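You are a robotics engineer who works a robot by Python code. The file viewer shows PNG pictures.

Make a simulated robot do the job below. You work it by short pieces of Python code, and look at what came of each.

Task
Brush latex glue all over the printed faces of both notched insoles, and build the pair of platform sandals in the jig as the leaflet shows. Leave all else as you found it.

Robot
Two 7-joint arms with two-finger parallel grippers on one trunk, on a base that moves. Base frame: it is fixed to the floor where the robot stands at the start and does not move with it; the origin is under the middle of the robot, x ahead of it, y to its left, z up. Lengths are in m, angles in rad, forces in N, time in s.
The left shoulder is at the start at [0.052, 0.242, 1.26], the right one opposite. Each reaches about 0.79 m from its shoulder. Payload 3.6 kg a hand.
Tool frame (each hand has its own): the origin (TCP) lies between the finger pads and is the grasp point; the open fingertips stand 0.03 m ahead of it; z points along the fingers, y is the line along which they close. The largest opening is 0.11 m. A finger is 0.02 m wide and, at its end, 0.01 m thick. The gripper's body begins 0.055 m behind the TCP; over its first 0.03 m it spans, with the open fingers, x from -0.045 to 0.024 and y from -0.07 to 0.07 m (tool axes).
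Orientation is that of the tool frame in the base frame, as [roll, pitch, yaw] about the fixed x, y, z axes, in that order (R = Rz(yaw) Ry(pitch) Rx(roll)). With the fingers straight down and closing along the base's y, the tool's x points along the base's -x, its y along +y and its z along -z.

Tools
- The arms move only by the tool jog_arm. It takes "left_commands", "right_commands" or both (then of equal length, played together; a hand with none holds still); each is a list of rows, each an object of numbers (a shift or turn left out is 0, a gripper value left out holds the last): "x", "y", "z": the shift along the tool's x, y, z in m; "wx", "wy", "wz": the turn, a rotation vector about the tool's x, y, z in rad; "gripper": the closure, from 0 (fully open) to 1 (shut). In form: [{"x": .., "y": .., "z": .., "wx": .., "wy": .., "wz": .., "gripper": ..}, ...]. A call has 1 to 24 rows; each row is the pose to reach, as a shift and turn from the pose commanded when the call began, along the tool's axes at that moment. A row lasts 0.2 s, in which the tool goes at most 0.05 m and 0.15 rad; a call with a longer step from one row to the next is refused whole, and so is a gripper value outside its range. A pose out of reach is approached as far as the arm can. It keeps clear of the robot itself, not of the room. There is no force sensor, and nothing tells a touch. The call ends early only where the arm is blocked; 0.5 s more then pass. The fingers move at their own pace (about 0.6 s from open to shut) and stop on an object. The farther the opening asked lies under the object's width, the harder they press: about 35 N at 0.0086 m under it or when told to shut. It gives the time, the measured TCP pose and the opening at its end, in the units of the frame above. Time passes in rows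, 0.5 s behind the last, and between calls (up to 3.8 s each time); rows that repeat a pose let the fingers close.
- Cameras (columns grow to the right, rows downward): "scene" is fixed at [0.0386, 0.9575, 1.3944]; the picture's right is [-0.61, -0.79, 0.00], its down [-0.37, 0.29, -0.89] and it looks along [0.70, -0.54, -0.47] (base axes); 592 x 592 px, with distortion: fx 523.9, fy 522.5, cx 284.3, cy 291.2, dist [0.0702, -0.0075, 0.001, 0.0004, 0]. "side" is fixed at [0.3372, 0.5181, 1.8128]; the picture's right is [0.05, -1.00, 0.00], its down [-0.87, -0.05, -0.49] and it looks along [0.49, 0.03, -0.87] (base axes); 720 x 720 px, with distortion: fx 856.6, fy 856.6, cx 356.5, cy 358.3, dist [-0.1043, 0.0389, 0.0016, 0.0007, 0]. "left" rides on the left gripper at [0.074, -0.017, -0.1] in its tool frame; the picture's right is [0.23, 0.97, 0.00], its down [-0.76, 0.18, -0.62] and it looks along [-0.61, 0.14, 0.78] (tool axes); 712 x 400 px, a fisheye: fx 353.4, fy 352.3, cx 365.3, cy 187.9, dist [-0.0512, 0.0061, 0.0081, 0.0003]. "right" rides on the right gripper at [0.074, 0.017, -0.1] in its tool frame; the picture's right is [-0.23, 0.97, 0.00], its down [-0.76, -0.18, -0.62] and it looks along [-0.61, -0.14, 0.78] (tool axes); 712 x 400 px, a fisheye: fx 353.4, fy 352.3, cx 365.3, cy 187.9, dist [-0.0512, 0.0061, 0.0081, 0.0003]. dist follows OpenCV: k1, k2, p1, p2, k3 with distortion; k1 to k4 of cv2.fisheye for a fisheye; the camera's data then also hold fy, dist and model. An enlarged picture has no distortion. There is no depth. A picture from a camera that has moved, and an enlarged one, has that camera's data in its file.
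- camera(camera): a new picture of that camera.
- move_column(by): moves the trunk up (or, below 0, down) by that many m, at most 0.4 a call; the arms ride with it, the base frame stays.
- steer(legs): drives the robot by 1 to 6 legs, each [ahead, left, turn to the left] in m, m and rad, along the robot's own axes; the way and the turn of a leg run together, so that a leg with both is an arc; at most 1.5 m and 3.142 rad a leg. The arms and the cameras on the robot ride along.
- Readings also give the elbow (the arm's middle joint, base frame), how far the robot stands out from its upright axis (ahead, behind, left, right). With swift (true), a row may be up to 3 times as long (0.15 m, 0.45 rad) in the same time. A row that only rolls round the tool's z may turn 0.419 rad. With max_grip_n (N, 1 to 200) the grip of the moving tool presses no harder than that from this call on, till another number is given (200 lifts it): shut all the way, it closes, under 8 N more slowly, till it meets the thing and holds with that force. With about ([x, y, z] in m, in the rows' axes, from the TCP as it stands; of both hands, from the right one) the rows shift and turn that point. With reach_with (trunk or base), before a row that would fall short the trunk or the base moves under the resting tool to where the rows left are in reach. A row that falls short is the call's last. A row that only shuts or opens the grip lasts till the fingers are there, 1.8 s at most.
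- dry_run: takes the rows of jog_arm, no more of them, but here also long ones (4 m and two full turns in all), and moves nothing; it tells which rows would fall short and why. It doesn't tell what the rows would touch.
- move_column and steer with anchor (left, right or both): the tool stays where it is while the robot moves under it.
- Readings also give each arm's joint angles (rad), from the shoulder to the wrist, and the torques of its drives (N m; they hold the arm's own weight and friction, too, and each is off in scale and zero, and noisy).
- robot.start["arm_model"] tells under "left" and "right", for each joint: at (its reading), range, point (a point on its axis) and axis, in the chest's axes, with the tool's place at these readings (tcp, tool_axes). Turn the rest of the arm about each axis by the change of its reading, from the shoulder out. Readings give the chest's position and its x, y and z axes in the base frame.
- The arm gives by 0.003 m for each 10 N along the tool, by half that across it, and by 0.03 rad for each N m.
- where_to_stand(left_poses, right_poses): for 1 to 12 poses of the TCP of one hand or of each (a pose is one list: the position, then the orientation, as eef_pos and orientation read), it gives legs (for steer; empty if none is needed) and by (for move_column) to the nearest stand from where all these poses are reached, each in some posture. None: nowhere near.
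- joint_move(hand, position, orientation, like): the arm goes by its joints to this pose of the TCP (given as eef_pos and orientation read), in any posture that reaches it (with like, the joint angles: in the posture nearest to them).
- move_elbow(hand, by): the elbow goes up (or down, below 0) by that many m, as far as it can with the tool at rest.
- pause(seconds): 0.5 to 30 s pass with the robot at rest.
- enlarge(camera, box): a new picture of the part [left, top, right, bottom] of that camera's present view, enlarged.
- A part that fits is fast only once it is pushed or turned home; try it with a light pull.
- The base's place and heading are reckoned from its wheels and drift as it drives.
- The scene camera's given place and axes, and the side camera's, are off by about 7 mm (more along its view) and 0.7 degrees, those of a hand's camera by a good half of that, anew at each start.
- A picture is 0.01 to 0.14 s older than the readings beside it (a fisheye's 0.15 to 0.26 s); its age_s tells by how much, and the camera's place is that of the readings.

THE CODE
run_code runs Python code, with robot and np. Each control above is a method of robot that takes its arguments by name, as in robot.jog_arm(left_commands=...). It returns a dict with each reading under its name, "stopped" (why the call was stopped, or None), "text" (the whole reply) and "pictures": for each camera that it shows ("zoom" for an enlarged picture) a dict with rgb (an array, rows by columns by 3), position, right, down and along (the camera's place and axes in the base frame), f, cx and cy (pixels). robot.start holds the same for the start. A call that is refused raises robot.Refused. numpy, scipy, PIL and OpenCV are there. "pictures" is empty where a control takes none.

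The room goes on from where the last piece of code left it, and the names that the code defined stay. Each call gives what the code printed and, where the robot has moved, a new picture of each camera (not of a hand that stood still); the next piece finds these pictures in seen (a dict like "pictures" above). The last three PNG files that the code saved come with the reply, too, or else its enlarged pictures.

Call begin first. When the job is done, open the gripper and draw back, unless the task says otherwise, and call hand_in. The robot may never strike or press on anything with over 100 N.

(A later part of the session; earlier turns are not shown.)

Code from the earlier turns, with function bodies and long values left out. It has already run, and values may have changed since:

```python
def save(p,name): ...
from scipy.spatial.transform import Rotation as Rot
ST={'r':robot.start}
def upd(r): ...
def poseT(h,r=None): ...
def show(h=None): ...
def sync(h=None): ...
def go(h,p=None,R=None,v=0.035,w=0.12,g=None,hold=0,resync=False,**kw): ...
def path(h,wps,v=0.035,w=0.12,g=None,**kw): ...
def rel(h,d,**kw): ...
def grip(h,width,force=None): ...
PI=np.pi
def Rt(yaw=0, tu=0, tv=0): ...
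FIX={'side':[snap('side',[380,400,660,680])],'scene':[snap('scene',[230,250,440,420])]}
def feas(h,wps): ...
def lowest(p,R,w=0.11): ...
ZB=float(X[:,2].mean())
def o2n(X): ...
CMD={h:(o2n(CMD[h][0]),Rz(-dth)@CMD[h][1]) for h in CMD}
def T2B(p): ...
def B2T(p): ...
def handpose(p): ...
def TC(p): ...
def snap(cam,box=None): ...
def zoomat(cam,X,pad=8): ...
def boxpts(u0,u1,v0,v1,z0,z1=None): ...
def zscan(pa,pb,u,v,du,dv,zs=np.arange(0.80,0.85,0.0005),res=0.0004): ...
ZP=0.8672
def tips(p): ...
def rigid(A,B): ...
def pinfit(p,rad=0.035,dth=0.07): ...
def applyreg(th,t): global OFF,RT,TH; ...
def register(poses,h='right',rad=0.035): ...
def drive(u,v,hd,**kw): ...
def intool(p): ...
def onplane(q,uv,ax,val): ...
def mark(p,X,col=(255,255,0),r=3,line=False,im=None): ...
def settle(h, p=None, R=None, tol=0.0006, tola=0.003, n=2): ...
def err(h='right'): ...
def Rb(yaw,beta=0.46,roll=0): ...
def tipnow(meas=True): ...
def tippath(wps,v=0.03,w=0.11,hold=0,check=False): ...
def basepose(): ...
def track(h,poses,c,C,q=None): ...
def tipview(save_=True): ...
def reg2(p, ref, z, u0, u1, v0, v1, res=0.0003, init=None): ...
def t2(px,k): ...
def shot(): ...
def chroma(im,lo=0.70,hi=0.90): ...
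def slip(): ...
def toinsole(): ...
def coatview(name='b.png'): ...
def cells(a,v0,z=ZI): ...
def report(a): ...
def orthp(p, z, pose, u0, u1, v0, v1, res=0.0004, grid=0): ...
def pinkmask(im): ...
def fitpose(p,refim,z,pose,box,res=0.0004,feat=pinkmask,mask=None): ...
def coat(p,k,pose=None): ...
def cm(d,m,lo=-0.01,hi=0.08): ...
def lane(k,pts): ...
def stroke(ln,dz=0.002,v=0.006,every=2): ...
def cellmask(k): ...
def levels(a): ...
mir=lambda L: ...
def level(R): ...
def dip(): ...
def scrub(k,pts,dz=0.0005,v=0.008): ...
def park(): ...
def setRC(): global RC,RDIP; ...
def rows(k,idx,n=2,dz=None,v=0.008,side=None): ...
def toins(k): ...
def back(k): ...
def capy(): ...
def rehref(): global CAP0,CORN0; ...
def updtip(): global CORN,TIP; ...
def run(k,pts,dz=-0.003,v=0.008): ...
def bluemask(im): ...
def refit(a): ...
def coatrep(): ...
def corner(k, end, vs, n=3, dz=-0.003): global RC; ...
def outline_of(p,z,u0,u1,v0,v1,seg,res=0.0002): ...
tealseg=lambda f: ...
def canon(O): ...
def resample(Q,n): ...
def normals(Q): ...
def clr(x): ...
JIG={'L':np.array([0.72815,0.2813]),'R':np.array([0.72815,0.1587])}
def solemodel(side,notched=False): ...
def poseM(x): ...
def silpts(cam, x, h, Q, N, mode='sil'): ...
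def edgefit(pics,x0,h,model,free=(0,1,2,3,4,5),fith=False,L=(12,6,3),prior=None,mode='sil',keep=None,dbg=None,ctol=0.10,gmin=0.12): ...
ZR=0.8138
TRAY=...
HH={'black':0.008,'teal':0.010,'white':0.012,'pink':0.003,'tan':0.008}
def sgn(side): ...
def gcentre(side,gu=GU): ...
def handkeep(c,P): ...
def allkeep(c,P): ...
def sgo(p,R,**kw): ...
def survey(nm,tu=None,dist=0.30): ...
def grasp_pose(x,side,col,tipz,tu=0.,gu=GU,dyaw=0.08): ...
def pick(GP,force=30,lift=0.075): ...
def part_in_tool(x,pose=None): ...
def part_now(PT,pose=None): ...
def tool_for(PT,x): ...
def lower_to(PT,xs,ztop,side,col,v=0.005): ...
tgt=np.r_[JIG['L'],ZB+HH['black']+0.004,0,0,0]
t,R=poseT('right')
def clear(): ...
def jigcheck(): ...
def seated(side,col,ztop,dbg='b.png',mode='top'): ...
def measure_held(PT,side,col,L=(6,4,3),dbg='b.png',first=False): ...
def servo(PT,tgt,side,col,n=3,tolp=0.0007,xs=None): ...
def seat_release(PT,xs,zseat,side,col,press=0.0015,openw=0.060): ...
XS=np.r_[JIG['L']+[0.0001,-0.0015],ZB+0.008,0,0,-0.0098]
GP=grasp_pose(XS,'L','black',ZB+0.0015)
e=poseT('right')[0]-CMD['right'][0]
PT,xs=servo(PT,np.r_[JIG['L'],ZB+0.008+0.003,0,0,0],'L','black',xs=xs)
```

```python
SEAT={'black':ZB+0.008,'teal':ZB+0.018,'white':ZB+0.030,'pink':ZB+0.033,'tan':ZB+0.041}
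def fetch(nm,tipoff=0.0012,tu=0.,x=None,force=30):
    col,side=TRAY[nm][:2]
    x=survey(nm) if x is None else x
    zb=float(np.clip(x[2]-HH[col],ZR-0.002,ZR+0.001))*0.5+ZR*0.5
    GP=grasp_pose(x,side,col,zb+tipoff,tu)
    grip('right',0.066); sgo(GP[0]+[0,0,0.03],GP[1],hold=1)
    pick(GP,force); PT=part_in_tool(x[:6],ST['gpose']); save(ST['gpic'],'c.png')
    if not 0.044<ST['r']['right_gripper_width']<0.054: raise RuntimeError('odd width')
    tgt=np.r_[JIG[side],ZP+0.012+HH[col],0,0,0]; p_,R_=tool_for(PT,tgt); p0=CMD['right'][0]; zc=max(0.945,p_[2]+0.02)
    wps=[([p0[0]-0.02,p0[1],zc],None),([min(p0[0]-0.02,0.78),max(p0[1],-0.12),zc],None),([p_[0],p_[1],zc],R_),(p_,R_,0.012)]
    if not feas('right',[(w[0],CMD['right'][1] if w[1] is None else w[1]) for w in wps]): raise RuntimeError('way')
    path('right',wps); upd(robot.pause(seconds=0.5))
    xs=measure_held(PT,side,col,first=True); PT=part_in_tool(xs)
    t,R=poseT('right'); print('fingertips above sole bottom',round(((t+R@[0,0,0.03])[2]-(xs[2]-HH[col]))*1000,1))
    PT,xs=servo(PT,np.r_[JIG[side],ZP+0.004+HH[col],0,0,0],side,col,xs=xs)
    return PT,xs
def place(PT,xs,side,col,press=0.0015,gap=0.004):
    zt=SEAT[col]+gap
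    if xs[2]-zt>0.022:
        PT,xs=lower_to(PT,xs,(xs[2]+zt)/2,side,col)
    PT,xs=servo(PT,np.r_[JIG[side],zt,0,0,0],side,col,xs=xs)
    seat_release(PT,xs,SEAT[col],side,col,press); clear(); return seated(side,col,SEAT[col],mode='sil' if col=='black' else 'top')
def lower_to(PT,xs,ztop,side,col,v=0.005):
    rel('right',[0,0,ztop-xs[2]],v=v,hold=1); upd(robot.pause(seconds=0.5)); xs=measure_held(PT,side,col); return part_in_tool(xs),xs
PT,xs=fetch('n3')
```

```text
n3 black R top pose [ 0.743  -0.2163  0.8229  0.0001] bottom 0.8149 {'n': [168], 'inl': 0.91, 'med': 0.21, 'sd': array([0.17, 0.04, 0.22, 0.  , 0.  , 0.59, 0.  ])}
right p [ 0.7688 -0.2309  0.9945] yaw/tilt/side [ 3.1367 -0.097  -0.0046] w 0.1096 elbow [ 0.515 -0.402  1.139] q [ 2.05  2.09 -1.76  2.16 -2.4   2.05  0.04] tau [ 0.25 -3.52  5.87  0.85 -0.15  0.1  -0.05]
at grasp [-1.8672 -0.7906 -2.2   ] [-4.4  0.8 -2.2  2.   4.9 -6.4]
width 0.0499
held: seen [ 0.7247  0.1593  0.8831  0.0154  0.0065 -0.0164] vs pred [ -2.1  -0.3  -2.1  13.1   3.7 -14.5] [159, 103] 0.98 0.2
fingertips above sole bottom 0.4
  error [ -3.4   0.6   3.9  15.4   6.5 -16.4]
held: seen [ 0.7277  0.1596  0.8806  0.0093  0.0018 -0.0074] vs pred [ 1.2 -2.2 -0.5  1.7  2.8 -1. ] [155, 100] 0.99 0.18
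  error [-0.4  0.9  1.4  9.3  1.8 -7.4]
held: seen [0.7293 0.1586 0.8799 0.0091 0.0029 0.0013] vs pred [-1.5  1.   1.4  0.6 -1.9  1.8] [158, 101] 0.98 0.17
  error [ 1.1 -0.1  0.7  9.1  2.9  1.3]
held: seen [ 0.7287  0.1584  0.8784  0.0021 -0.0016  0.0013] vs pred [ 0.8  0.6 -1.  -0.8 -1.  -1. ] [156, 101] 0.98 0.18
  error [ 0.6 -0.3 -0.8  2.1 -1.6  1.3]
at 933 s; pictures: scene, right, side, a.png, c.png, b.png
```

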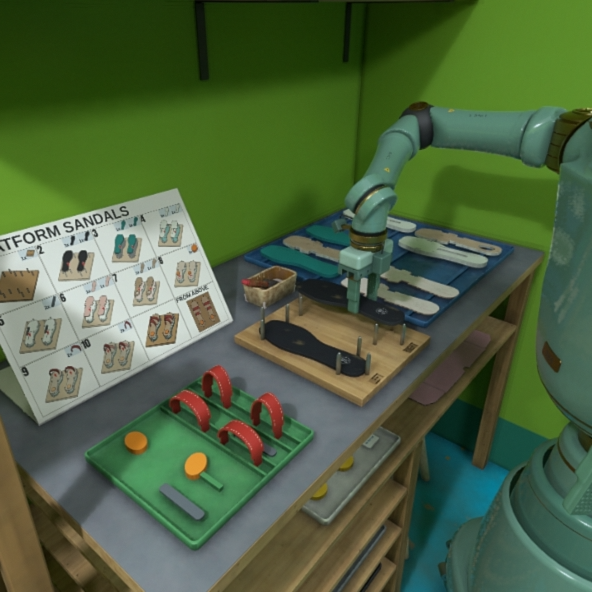

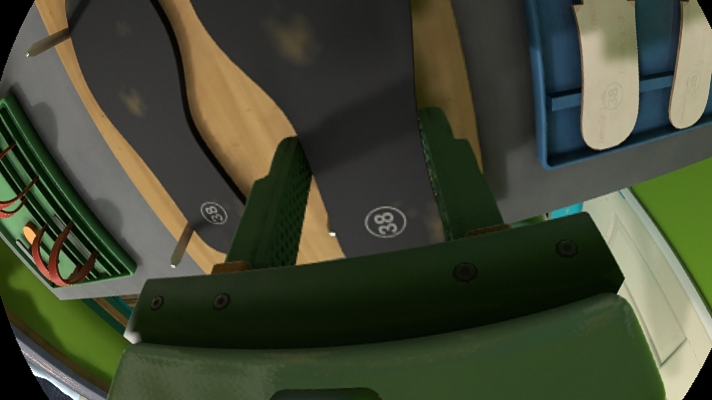

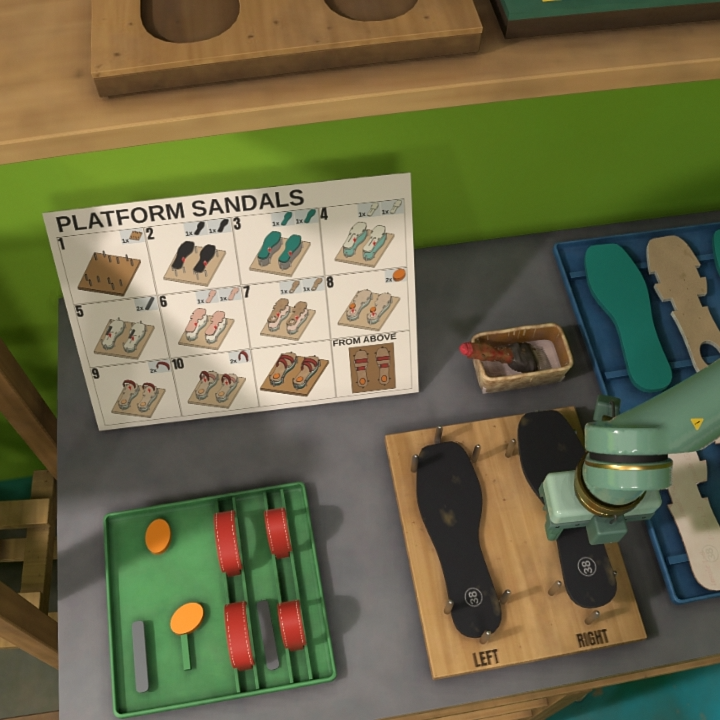

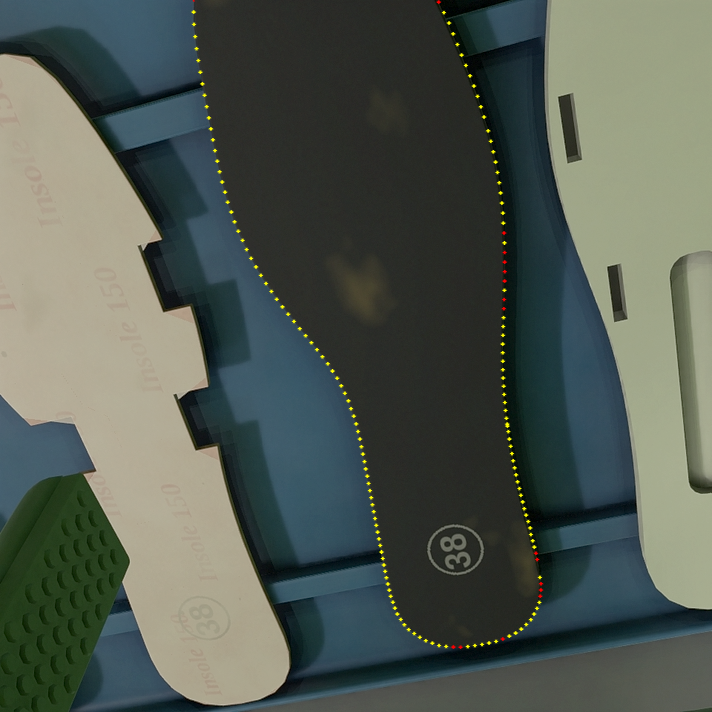

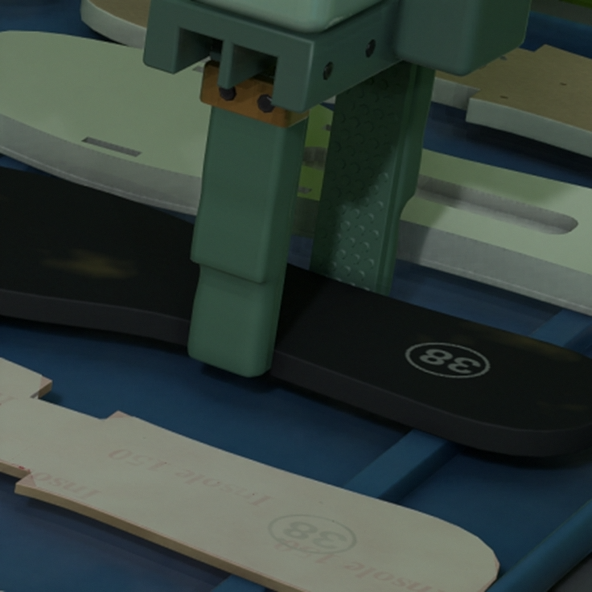

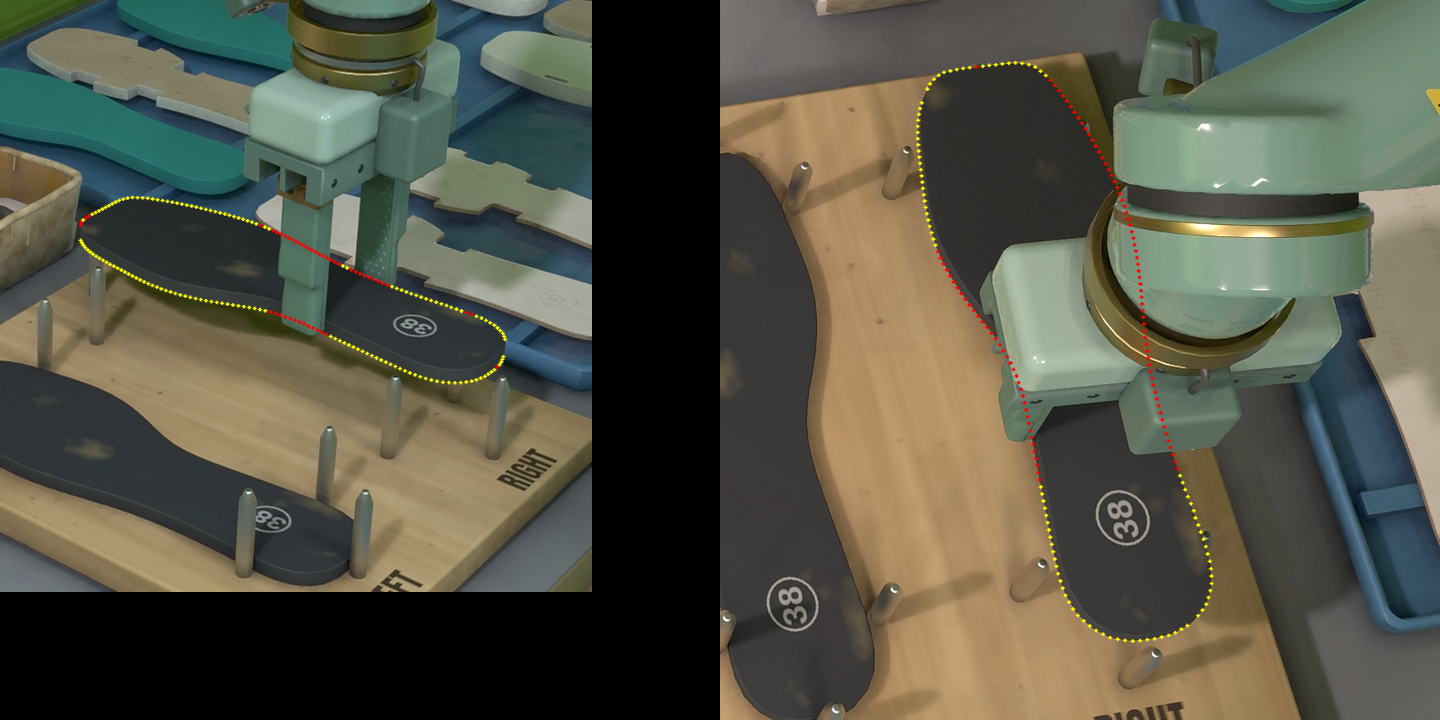

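```python
place(PT,xs,'R','black'); save(ST['seat'][1],'d.png')
def pick(GP,force=30,lift=0.075):
    upd(robot.pause(seconds=0.5)); pm,Rm=poseT('right'); pc,Rc=CMD['right']; CMD['right']=(pc+(pm-pc)*0.8,Rc@Rot.from_rotvec(Rot.from_matrix(Rc.T@Rm).as_rotvec()*0.5).as_matrix())
    go('right',GP[0]+[0,0,0.012],GP[1],v=0.012); go('right',GP[0],GP[1],v=0.005,hold=1); print('at grasp',err())
    w=grip('right',0.0,force=force); upd(robot.pause(seconds=0.5)); ST['gpose']=poseT('right'); print('width',ST['r']['right_gripper_width'])
    ST['gpic']=zoomat('scene',poseT('right')[0]+boxpts(-0.04,0.04,-0.04,0.04,-0.04,0.0))
    rel('right',[0,0,0.012],v=0.004); rel('right',[0,0,lift-0.012],v=0.02)
sync('right')
PT,xs=fetch('f3',tipoff=0.0015)
```

```text
held: seen [0.7283 0.1585 0.8572 0.003  0.0007 0.    ] vs pred [ 0.2 -0.5  1.3  1.   2.3 -1.3] [156, 100] 0.89 0.25
  error [ 0.2 -0.2 22.   3.   0.7  0. ]
held: seen [ 0.7282  0.1581  0.8346 -0.0002 -0.0006  0.0012] vs pred [-0.   0.7 -1.7 -3.3 -1.3  1.1] [143, 93] 0.91 0.23
  error [ 0.  -0.6 -0.6 -0.2 -0.6  1.2]
held: seen [ 0.7285  0.1584  0.8352 -0.0011  0.0004  0.0007] vs pred [-0.2  0.4  0.1 -0.8  1.  -0.5] [146, 92] 0.88 0.24
  error [ 0.3 -0.3 -0.  -1.1  0.4  0.7]
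pressed [ 1.   0.5  1.1  3.9  0.6 -3.1] [10.7  0.1  5.9  2.3  0.2 -0.3  0. ]
seated R black error mm/mrad [ 0.7 -0.4 -0.4 17.5  1.8 -0.2] {'n': [192, 192], 'inl': 0.95, 'med': 0.15, 'sd': array([0.09, 0.06, 0.08, 1.91, 1.06, 0.86, 0.  ])}
f3 teal L top pose [ 0.9984 -0.2184  0.8235 -0.0032] bottom 0.8135 {'n': [175], 'inl': 0.87, 'med': 0.17, 'sd': array([0.12, 0.06, 0.22, 0.  , 0.  , 0.63, 0.  ])}
right p [ 0.9871 -0.2411  0.9999] yaw/tilt/side [-3.1358 -0.347   0.0024] w 0.1096 elbow [ 0.65  -0.337  1.177] q [ 1.85  1.6  -1.7   1.38 -2.16  1.49  0.02] tau [ 6.77 -1.71  6.54  0.62 -0.21 -0.14  0.03]
at grasp [ 2.4  0.5 -2.5 -0.7  1.   2.9]
width 0.0503
held: seen [0.7294 0.2822 0.8874 0.009  0.0026 0.0007] vs pred [-0.6 -0.3  1.1  8.7  5.5 -4. ] [141, 60] 0.97 0.21
fingertips above sole bottom -0.5
  error [1.2 0.9 6.2 9.  2.6 0.7]
held: seen [0.7291 0.2817 0.8807 0.0078 0.0008 0.0031] vs pred [-0.2  2.1 -0.7 -1.2 -1.8  2.3] [141, 79] 0.96 0.2
  error [ 1.   0.4 -0.5  7.8  0.8  3.1]
held: seen [ 0.7284  0.2807  0.881   0.0017  0.0007 -0.006 ] vs pred [-0.  -1.3  0.8  0.1 -0.6 -3.1] [140, 60] 0.97 0.15
  error [ 0.3 -0.6 -0.2  1.7  0.7 -6. ]
held: seen [0.7279 0.2806 0.8814 0.0014 0.0015 0.0029] vs pred [ 1.1 -0.3  0.3  0.7  1.9 -0.1] [140, 59] 0.97 0.17
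  error [-0.3 -0.7  0.2  1.4  1.5  2.9]
at 965 s; pictures: scene, right, side, a.png, c.png, b.png
```

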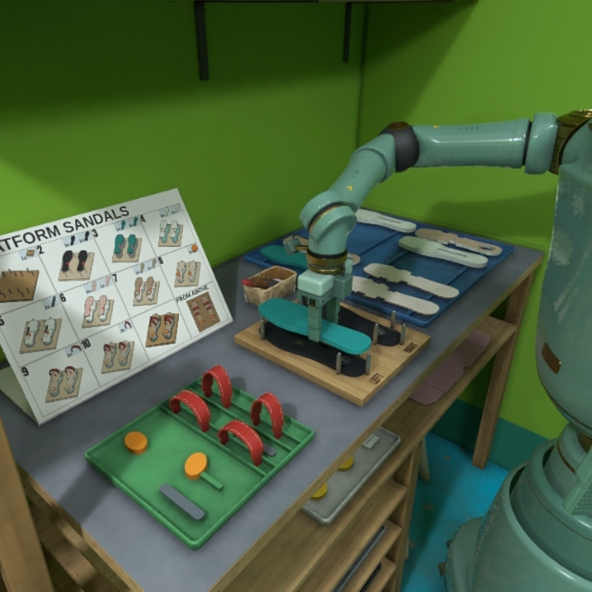

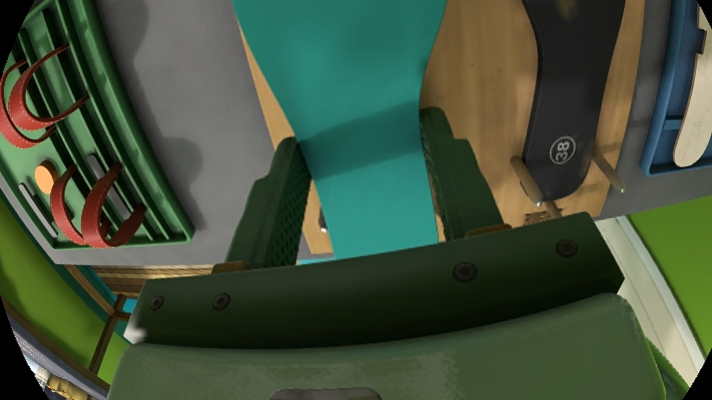

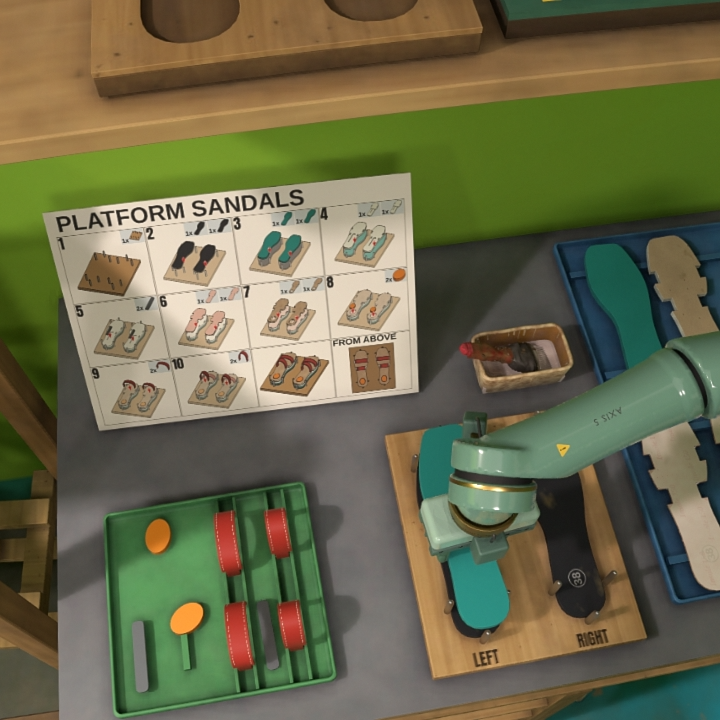

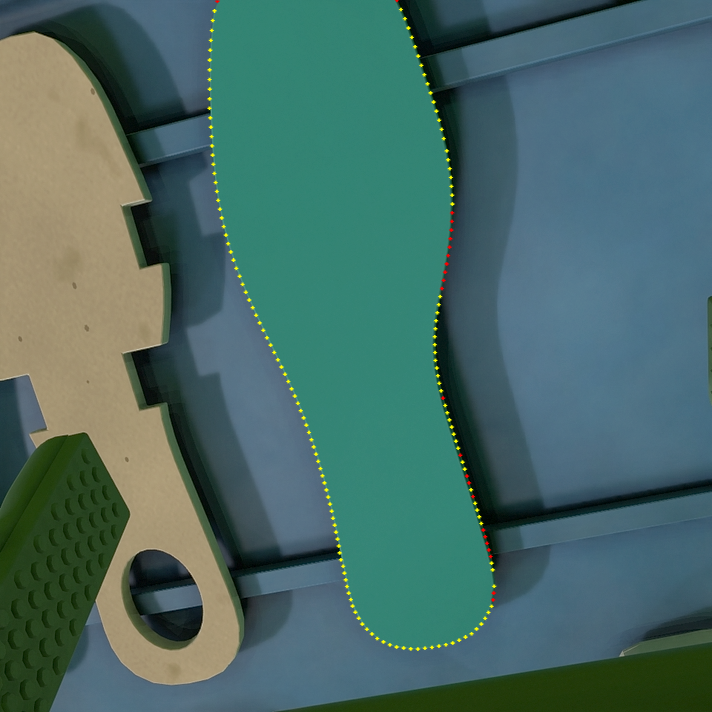

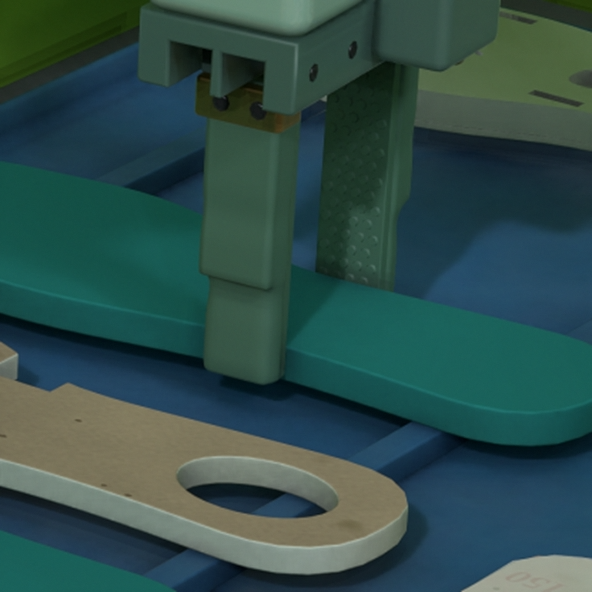

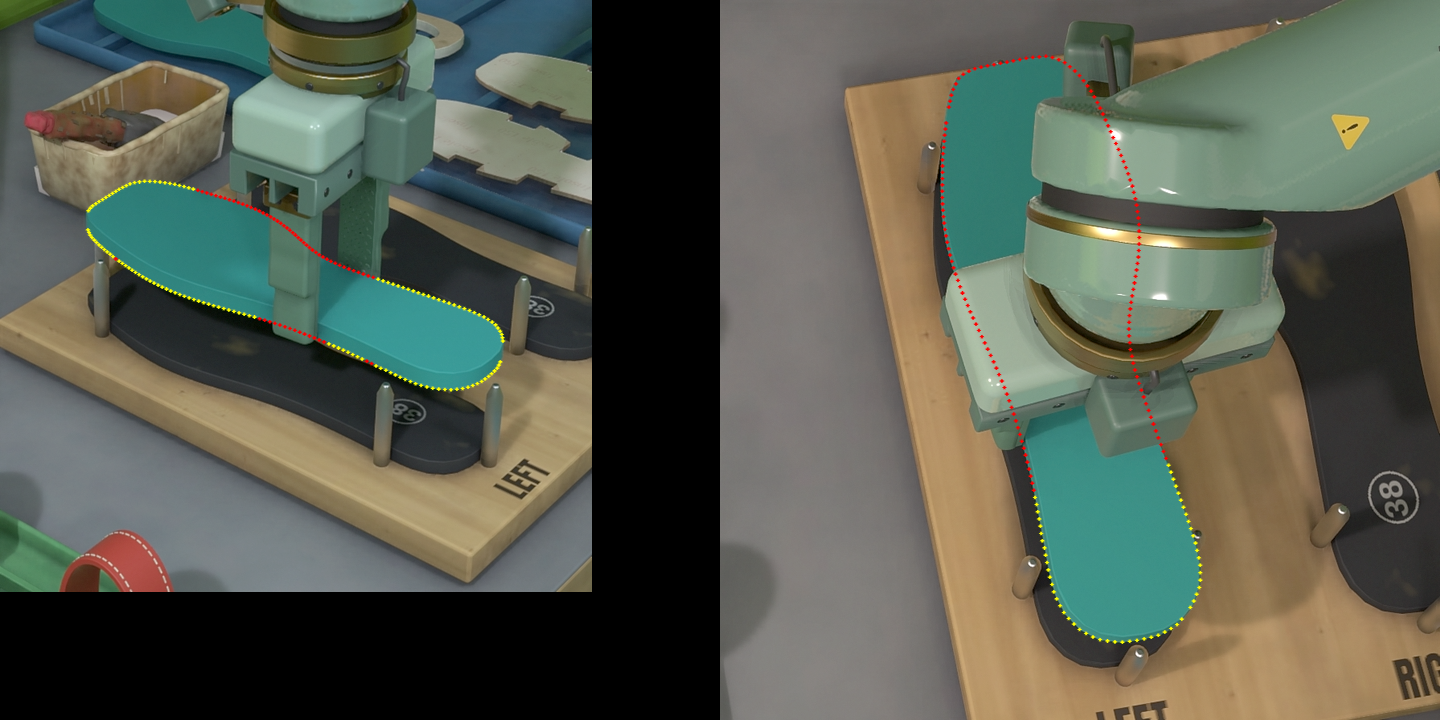

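```python
res=place(PT,xs,'L','teal')
sync('right')
print(res)
show()
```

```text
held: seen [ 0.7281  0.2801  0.865   0.0078 -0.0001  0.0055] vs pred [-0.3  1.1 -1.6  4.4 -2.7  4.6] [130, 75] 0.95 0.17
  error [-0.1 -1.2 19.8  7.8 -0.1  5.5]
held: seen [ 0.7283  0.2812  0.8453 -0.0005  0.0014 -0.0017] vs pred [ 0.4 -1.5  0.1  2.5  4.4 -2.2] [115, 50] 0.97 0.14
  error [ 0.2 -0.1  0.1 -0.5  1.4 -1.7]
pressed [ 2.1 -0.6 -0.6 -3.5 -0.4  2.4] [14.4 -0.2  6.1  0.6 -0.1 -0.4 -0. ]
seated L teal error mm/mrad [ 0.4  0.3 -0.8 -2.1  0.5  2.8] {'n': [180, 200], 'inl': 0.87, 'med': 0.14, 'sd': array([0.09, 0.05, 0.08, 1.82, 0.97, 0.8 , 0.  ])}
[ 0.7285  0.2816  0.8404 -0.0021  0.0005  0.0028  0.01  ]
left p [0.193  0.6091 1.0705] yaw/tilt/side [0.965  0.293  0.0025] w 0.1099 elbow [-0.035  0.409  1.397] q [ 0.56  2.45 -0.7   2.33  2.19 -0.85  0.74] tau [ 2.21  8.41  3.75 -3.07  0.02  0.27  0.09]
right p [ 0.7424 -0.0788  0.9667] yaw/tilt/side [-3.1389  0.002   0.0006] w 0.0602 elbow [ 0.635 -0.348  1.176] q [ 1.84  1.65 -1.76  2.29 -2.21  1.85  0.7 ] tau [ 4.38 -0.76  5.62  0.59 -0.12  0.25  0.03]
t 975.3 base [0.2351 0.0468] 0.6556520700151316 out [0.398, 0.327, 0.544, 0.621] chest [0.2798 0.0789 1.1807] pitch 0.15410928350593067 trunk [-0.294, 0.469]
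at 975 s; pictures: scene, right, side, b.png
```

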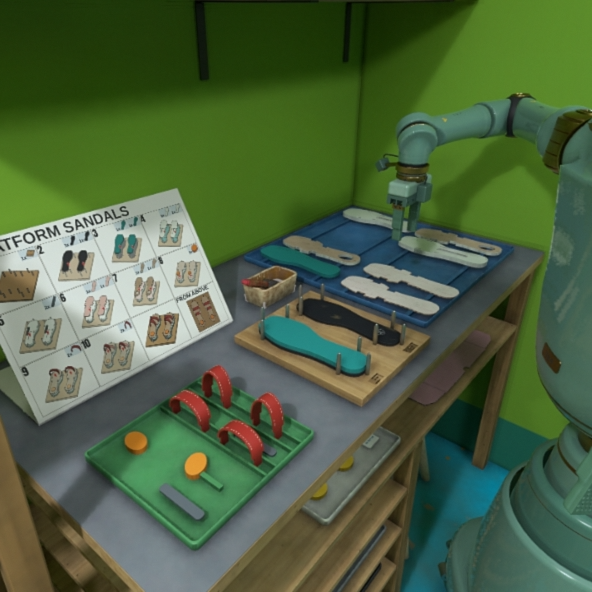

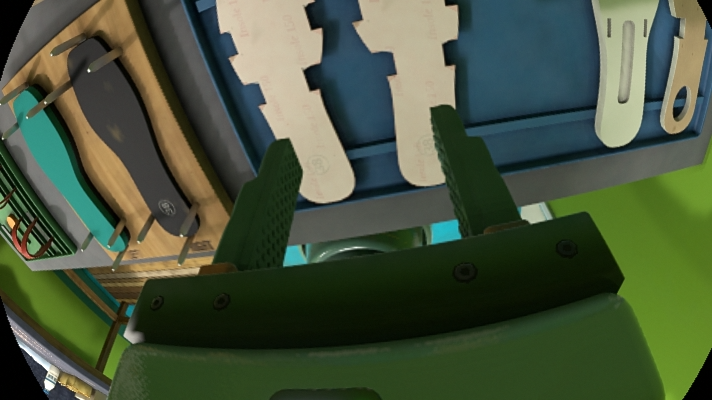

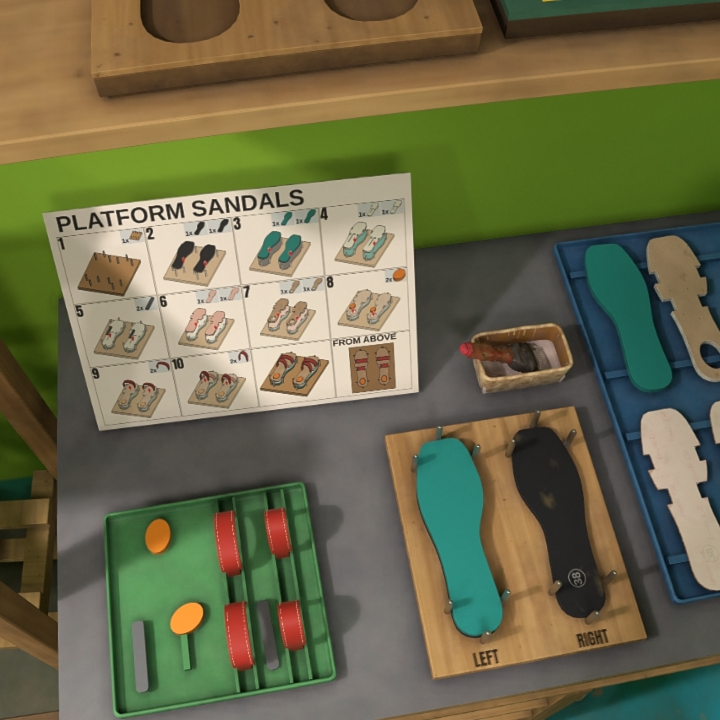

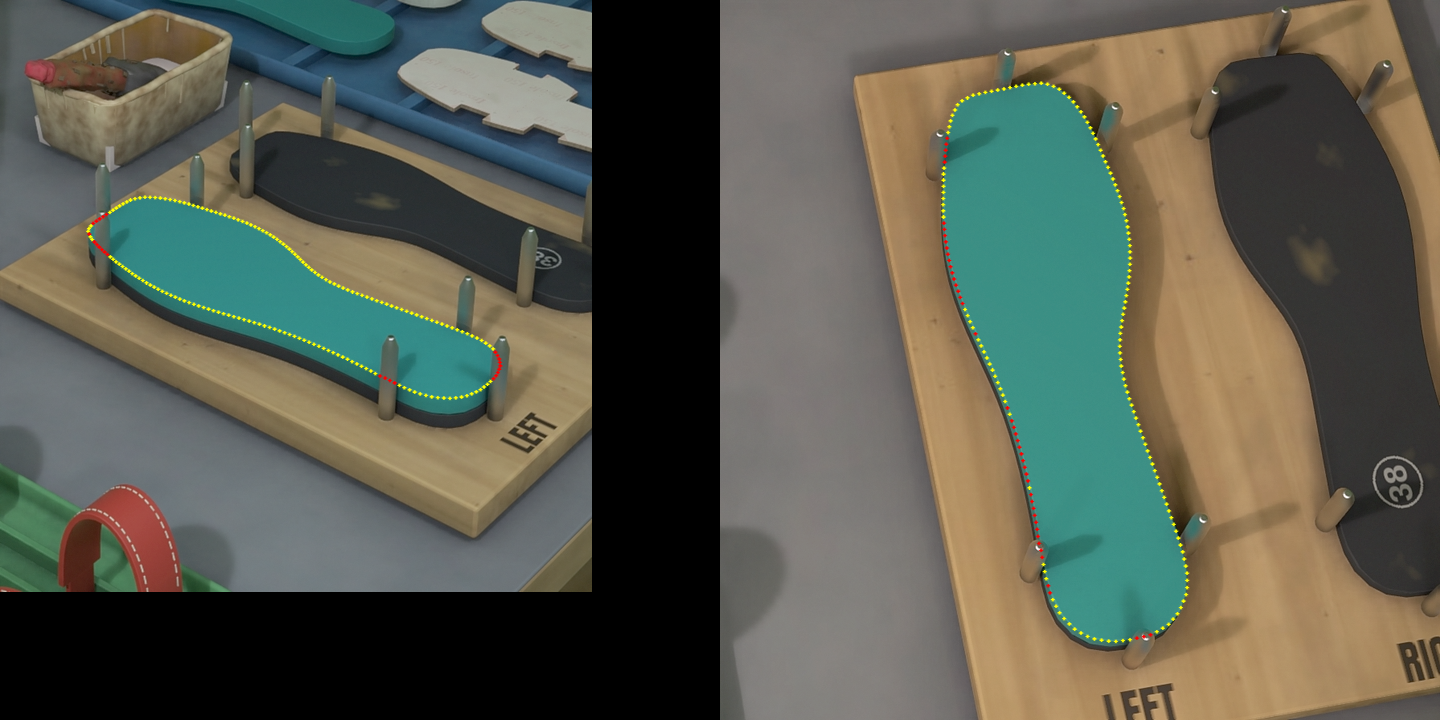

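```python
print(TRAY)
import inspect
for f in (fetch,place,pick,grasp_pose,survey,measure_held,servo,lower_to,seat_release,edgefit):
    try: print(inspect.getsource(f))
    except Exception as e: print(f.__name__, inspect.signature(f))
sync('right'); PT,xs=fetch('f1',tipoff=0.0015)
```

```text
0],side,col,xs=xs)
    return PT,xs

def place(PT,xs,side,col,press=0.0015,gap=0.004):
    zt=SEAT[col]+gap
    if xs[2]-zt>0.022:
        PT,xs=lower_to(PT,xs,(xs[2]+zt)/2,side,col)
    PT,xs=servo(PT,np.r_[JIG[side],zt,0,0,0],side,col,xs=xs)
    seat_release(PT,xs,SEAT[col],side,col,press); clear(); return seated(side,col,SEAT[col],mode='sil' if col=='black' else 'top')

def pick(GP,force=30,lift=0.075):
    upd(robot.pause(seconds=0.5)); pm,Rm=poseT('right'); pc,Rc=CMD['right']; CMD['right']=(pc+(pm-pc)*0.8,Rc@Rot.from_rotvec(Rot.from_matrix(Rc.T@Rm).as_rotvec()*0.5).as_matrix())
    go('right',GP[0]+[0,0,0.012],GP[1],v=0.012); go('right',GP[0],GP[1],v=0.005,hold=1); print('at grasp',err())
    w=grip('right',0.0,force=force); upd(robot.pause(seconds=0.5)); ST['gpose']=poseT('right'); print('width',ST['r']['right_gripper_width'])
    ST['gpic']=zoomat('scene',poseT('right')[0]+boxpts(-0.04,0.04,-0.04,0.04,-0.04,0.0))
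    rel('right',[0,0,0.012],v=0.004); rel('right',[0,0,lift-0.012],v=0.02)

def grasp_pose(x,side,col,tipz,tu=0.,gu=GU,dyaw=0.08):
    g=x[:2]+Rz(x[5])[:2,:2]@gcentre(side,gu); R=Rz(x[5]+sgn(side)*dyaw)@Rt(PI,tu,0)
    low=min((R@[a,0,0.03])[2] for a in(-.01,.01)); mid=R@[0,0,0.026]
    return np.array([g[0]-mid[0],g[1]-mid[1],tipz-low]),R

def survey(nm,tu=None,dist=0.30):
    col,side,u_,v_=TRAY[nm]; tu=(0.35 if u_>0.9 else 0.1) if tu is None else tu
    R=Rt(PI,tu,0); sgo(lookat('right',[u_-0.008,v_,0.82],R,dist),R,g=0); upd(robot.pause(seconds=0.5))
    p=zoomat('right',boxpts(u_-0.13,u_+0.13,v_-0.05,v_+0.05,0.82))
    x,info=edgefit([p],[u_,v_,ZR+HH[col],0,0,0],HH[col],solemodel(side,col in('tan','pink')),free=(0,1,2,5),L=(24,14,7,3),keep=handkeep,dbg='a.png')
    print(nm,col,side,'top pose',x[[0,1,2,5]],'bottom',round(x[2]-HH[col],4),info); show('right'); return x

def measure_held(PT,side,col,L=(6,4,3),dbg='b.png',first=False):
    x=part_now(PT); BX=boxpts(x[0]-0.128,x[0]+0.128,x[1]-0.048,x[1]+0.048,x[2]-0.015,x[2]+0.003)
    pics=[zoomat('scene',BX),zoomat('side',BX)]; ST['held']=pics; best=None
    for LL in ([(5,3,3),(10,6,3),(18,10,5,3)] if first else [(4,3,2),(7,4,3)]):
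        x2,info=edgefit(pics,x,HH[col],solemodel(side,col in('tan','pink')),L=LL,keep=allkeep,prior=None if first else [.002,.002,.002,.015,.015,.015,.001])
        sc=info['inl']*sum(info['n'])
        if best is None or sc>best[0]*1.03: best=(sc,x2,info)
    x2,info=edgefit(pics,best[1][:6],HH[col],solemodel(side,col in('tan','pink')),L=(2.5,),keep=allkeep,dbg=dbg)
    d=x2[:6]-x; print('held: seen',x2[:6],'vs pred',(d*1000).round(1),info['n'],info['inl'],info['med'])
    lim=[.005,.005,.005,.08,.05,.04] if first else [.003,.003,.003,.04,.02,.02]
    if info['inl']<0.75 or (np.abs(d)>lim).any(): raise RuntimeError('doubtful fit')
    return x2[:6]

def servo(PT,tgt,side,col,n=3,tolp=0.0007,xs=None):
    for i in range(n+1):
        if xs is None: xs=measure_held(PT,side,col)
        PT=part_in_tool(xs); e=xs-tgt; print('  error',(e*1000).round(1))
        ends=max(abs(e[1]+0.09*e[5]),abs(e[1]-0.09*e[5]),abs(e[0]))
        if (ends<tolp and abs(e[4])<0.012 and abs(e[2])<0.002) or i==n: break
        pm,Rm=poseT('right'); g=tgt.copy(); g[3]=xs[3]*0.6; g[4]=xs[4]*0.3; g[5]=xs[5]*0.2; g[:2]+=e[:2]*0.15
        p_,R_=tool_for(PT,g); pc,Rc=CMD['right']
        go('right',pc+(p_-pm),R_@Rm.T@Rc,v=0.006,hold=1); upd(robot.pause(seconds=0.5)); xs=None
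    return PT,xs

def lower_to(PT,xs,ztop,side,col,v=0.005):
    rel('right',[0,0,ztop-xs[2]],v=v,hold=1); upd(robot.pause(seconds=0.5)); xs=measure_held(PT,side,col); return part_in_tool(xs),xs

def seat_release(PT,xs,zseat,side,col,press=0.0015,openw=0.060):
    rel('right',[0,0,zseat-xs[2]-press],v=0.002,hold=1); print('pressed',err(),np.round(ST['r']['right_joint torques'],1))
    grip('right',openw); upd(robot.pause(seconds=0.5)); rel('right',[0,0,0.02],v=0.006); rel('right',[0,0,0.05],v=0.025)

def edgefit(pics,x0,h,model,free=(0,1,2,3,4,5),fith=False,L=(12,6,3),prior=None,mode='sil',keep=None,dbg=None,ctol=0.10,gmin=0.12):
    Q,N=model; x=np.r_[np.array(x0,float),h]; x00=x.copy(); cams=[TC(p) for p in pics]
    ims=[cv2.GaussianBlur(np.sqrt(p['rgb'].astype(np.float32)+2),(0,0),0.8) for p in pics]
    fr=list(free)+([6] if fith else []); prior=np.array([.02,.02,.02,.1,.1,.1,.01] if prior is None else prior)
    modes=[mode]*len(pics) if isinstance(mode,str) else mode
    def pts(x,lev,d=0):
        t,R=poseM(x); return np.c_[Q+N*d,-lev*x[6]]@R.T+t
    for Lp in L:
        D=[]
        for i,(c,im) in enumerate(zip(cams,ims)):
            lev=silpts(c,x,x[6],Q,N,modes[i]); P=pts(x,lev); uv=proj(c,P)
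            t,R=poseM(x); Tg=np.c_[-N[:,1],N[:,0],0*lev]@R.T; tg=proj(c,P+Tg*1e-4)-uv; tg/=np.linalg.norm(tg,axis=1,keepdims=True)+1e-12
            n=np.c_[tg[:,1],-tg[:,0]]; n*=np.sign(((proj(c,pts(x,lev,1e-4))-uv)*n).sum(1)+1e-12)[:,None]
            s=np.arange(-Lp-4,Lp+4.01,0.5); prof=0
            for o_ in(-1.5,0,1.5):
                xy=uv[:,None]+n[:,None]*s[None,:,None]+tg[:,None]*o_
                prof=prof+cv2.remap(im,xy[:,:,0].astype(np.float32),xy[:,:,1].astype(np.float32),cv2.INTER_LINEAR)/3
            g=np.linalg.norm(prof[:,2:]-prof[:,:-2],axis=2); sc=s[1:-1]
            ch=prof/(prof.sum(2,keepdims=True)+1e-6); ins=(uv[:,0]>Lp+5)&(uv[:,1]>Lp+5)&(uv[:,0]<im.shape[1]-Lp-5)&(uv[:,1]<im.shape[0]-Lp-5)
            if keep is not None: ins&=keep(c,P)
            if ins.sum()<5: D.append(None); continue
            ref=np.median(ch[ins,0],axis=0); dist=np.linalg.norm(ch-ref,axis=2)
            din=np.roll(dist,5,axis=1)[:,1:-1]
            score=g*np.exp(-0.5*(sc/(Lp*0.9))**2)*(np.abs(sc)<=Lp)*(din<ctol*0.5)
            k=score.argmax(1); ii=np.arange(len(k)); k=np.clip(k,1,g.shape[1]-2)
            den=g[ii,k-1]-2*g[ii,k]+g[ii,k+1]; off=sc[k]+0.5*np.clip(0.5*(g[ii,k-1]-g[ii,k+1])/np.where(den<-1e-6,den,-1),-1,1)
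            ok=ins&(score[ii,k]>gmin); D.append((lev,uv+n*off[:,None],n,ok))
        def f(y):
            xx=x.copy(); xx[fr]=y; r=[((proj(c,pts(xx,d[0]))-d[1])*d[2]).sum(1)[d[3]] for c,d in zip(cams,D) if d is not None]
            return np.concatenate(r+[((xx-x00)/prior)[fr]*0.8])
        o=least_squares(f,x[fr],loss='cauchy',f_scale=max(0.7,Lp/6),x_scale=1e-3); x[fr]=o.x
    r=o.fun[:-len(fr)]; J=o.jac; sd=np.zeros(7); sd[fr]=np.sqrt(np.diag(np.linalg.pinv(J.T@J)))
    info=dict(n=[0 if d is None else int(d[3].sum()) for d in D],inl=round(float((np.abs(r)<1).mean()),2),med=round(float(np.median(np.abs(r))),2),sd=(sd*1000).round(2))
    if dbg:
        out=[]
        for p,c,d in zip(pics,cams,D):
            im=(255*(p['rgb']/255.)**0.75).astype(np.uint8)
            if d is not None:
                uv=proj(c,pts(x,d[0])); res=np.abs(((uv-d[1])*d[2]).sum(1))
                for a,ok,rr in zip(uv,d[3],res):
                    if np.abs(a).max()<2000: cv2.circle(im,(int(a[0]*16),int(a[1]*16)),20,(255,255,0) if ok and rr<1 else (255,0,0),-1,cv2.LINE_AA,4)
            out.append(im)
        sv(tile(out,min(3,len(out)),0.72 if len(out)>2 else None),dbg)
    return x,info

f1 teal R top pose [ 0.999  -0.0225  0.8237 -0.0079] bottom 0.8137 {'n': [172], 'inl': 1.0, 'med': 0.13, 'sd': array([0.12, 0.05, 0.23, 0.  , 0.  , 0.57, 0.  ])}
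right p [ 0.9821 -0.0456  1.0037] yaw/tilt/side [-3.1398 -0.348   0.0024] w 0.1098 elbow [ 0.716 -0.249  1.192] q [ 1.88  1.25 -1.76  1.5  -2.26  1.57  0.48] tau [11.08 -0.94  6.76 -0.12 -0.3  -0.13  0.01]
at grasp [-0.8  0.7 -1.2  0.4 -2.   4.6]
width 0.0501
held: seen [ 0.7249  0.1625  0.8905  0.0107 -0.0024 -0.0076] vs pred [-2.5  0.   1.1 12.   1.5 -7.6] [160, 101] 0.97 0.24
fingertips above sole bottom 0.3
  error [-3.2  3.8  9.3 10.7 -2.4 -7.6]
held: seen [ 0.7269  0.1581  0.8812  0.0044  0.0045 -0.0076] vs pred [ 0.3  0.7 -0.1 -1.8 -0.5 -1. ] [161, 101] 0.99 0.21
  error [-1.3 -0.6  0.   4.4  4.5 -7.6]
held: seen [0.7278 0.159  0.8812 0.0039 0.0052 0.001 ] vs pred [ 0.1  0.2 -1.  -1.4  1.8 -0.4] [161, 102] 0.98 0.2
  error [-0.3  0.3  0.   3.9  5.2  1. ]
at 994 s; pictures: scene, right, side, a.png, c.png, b.png
```

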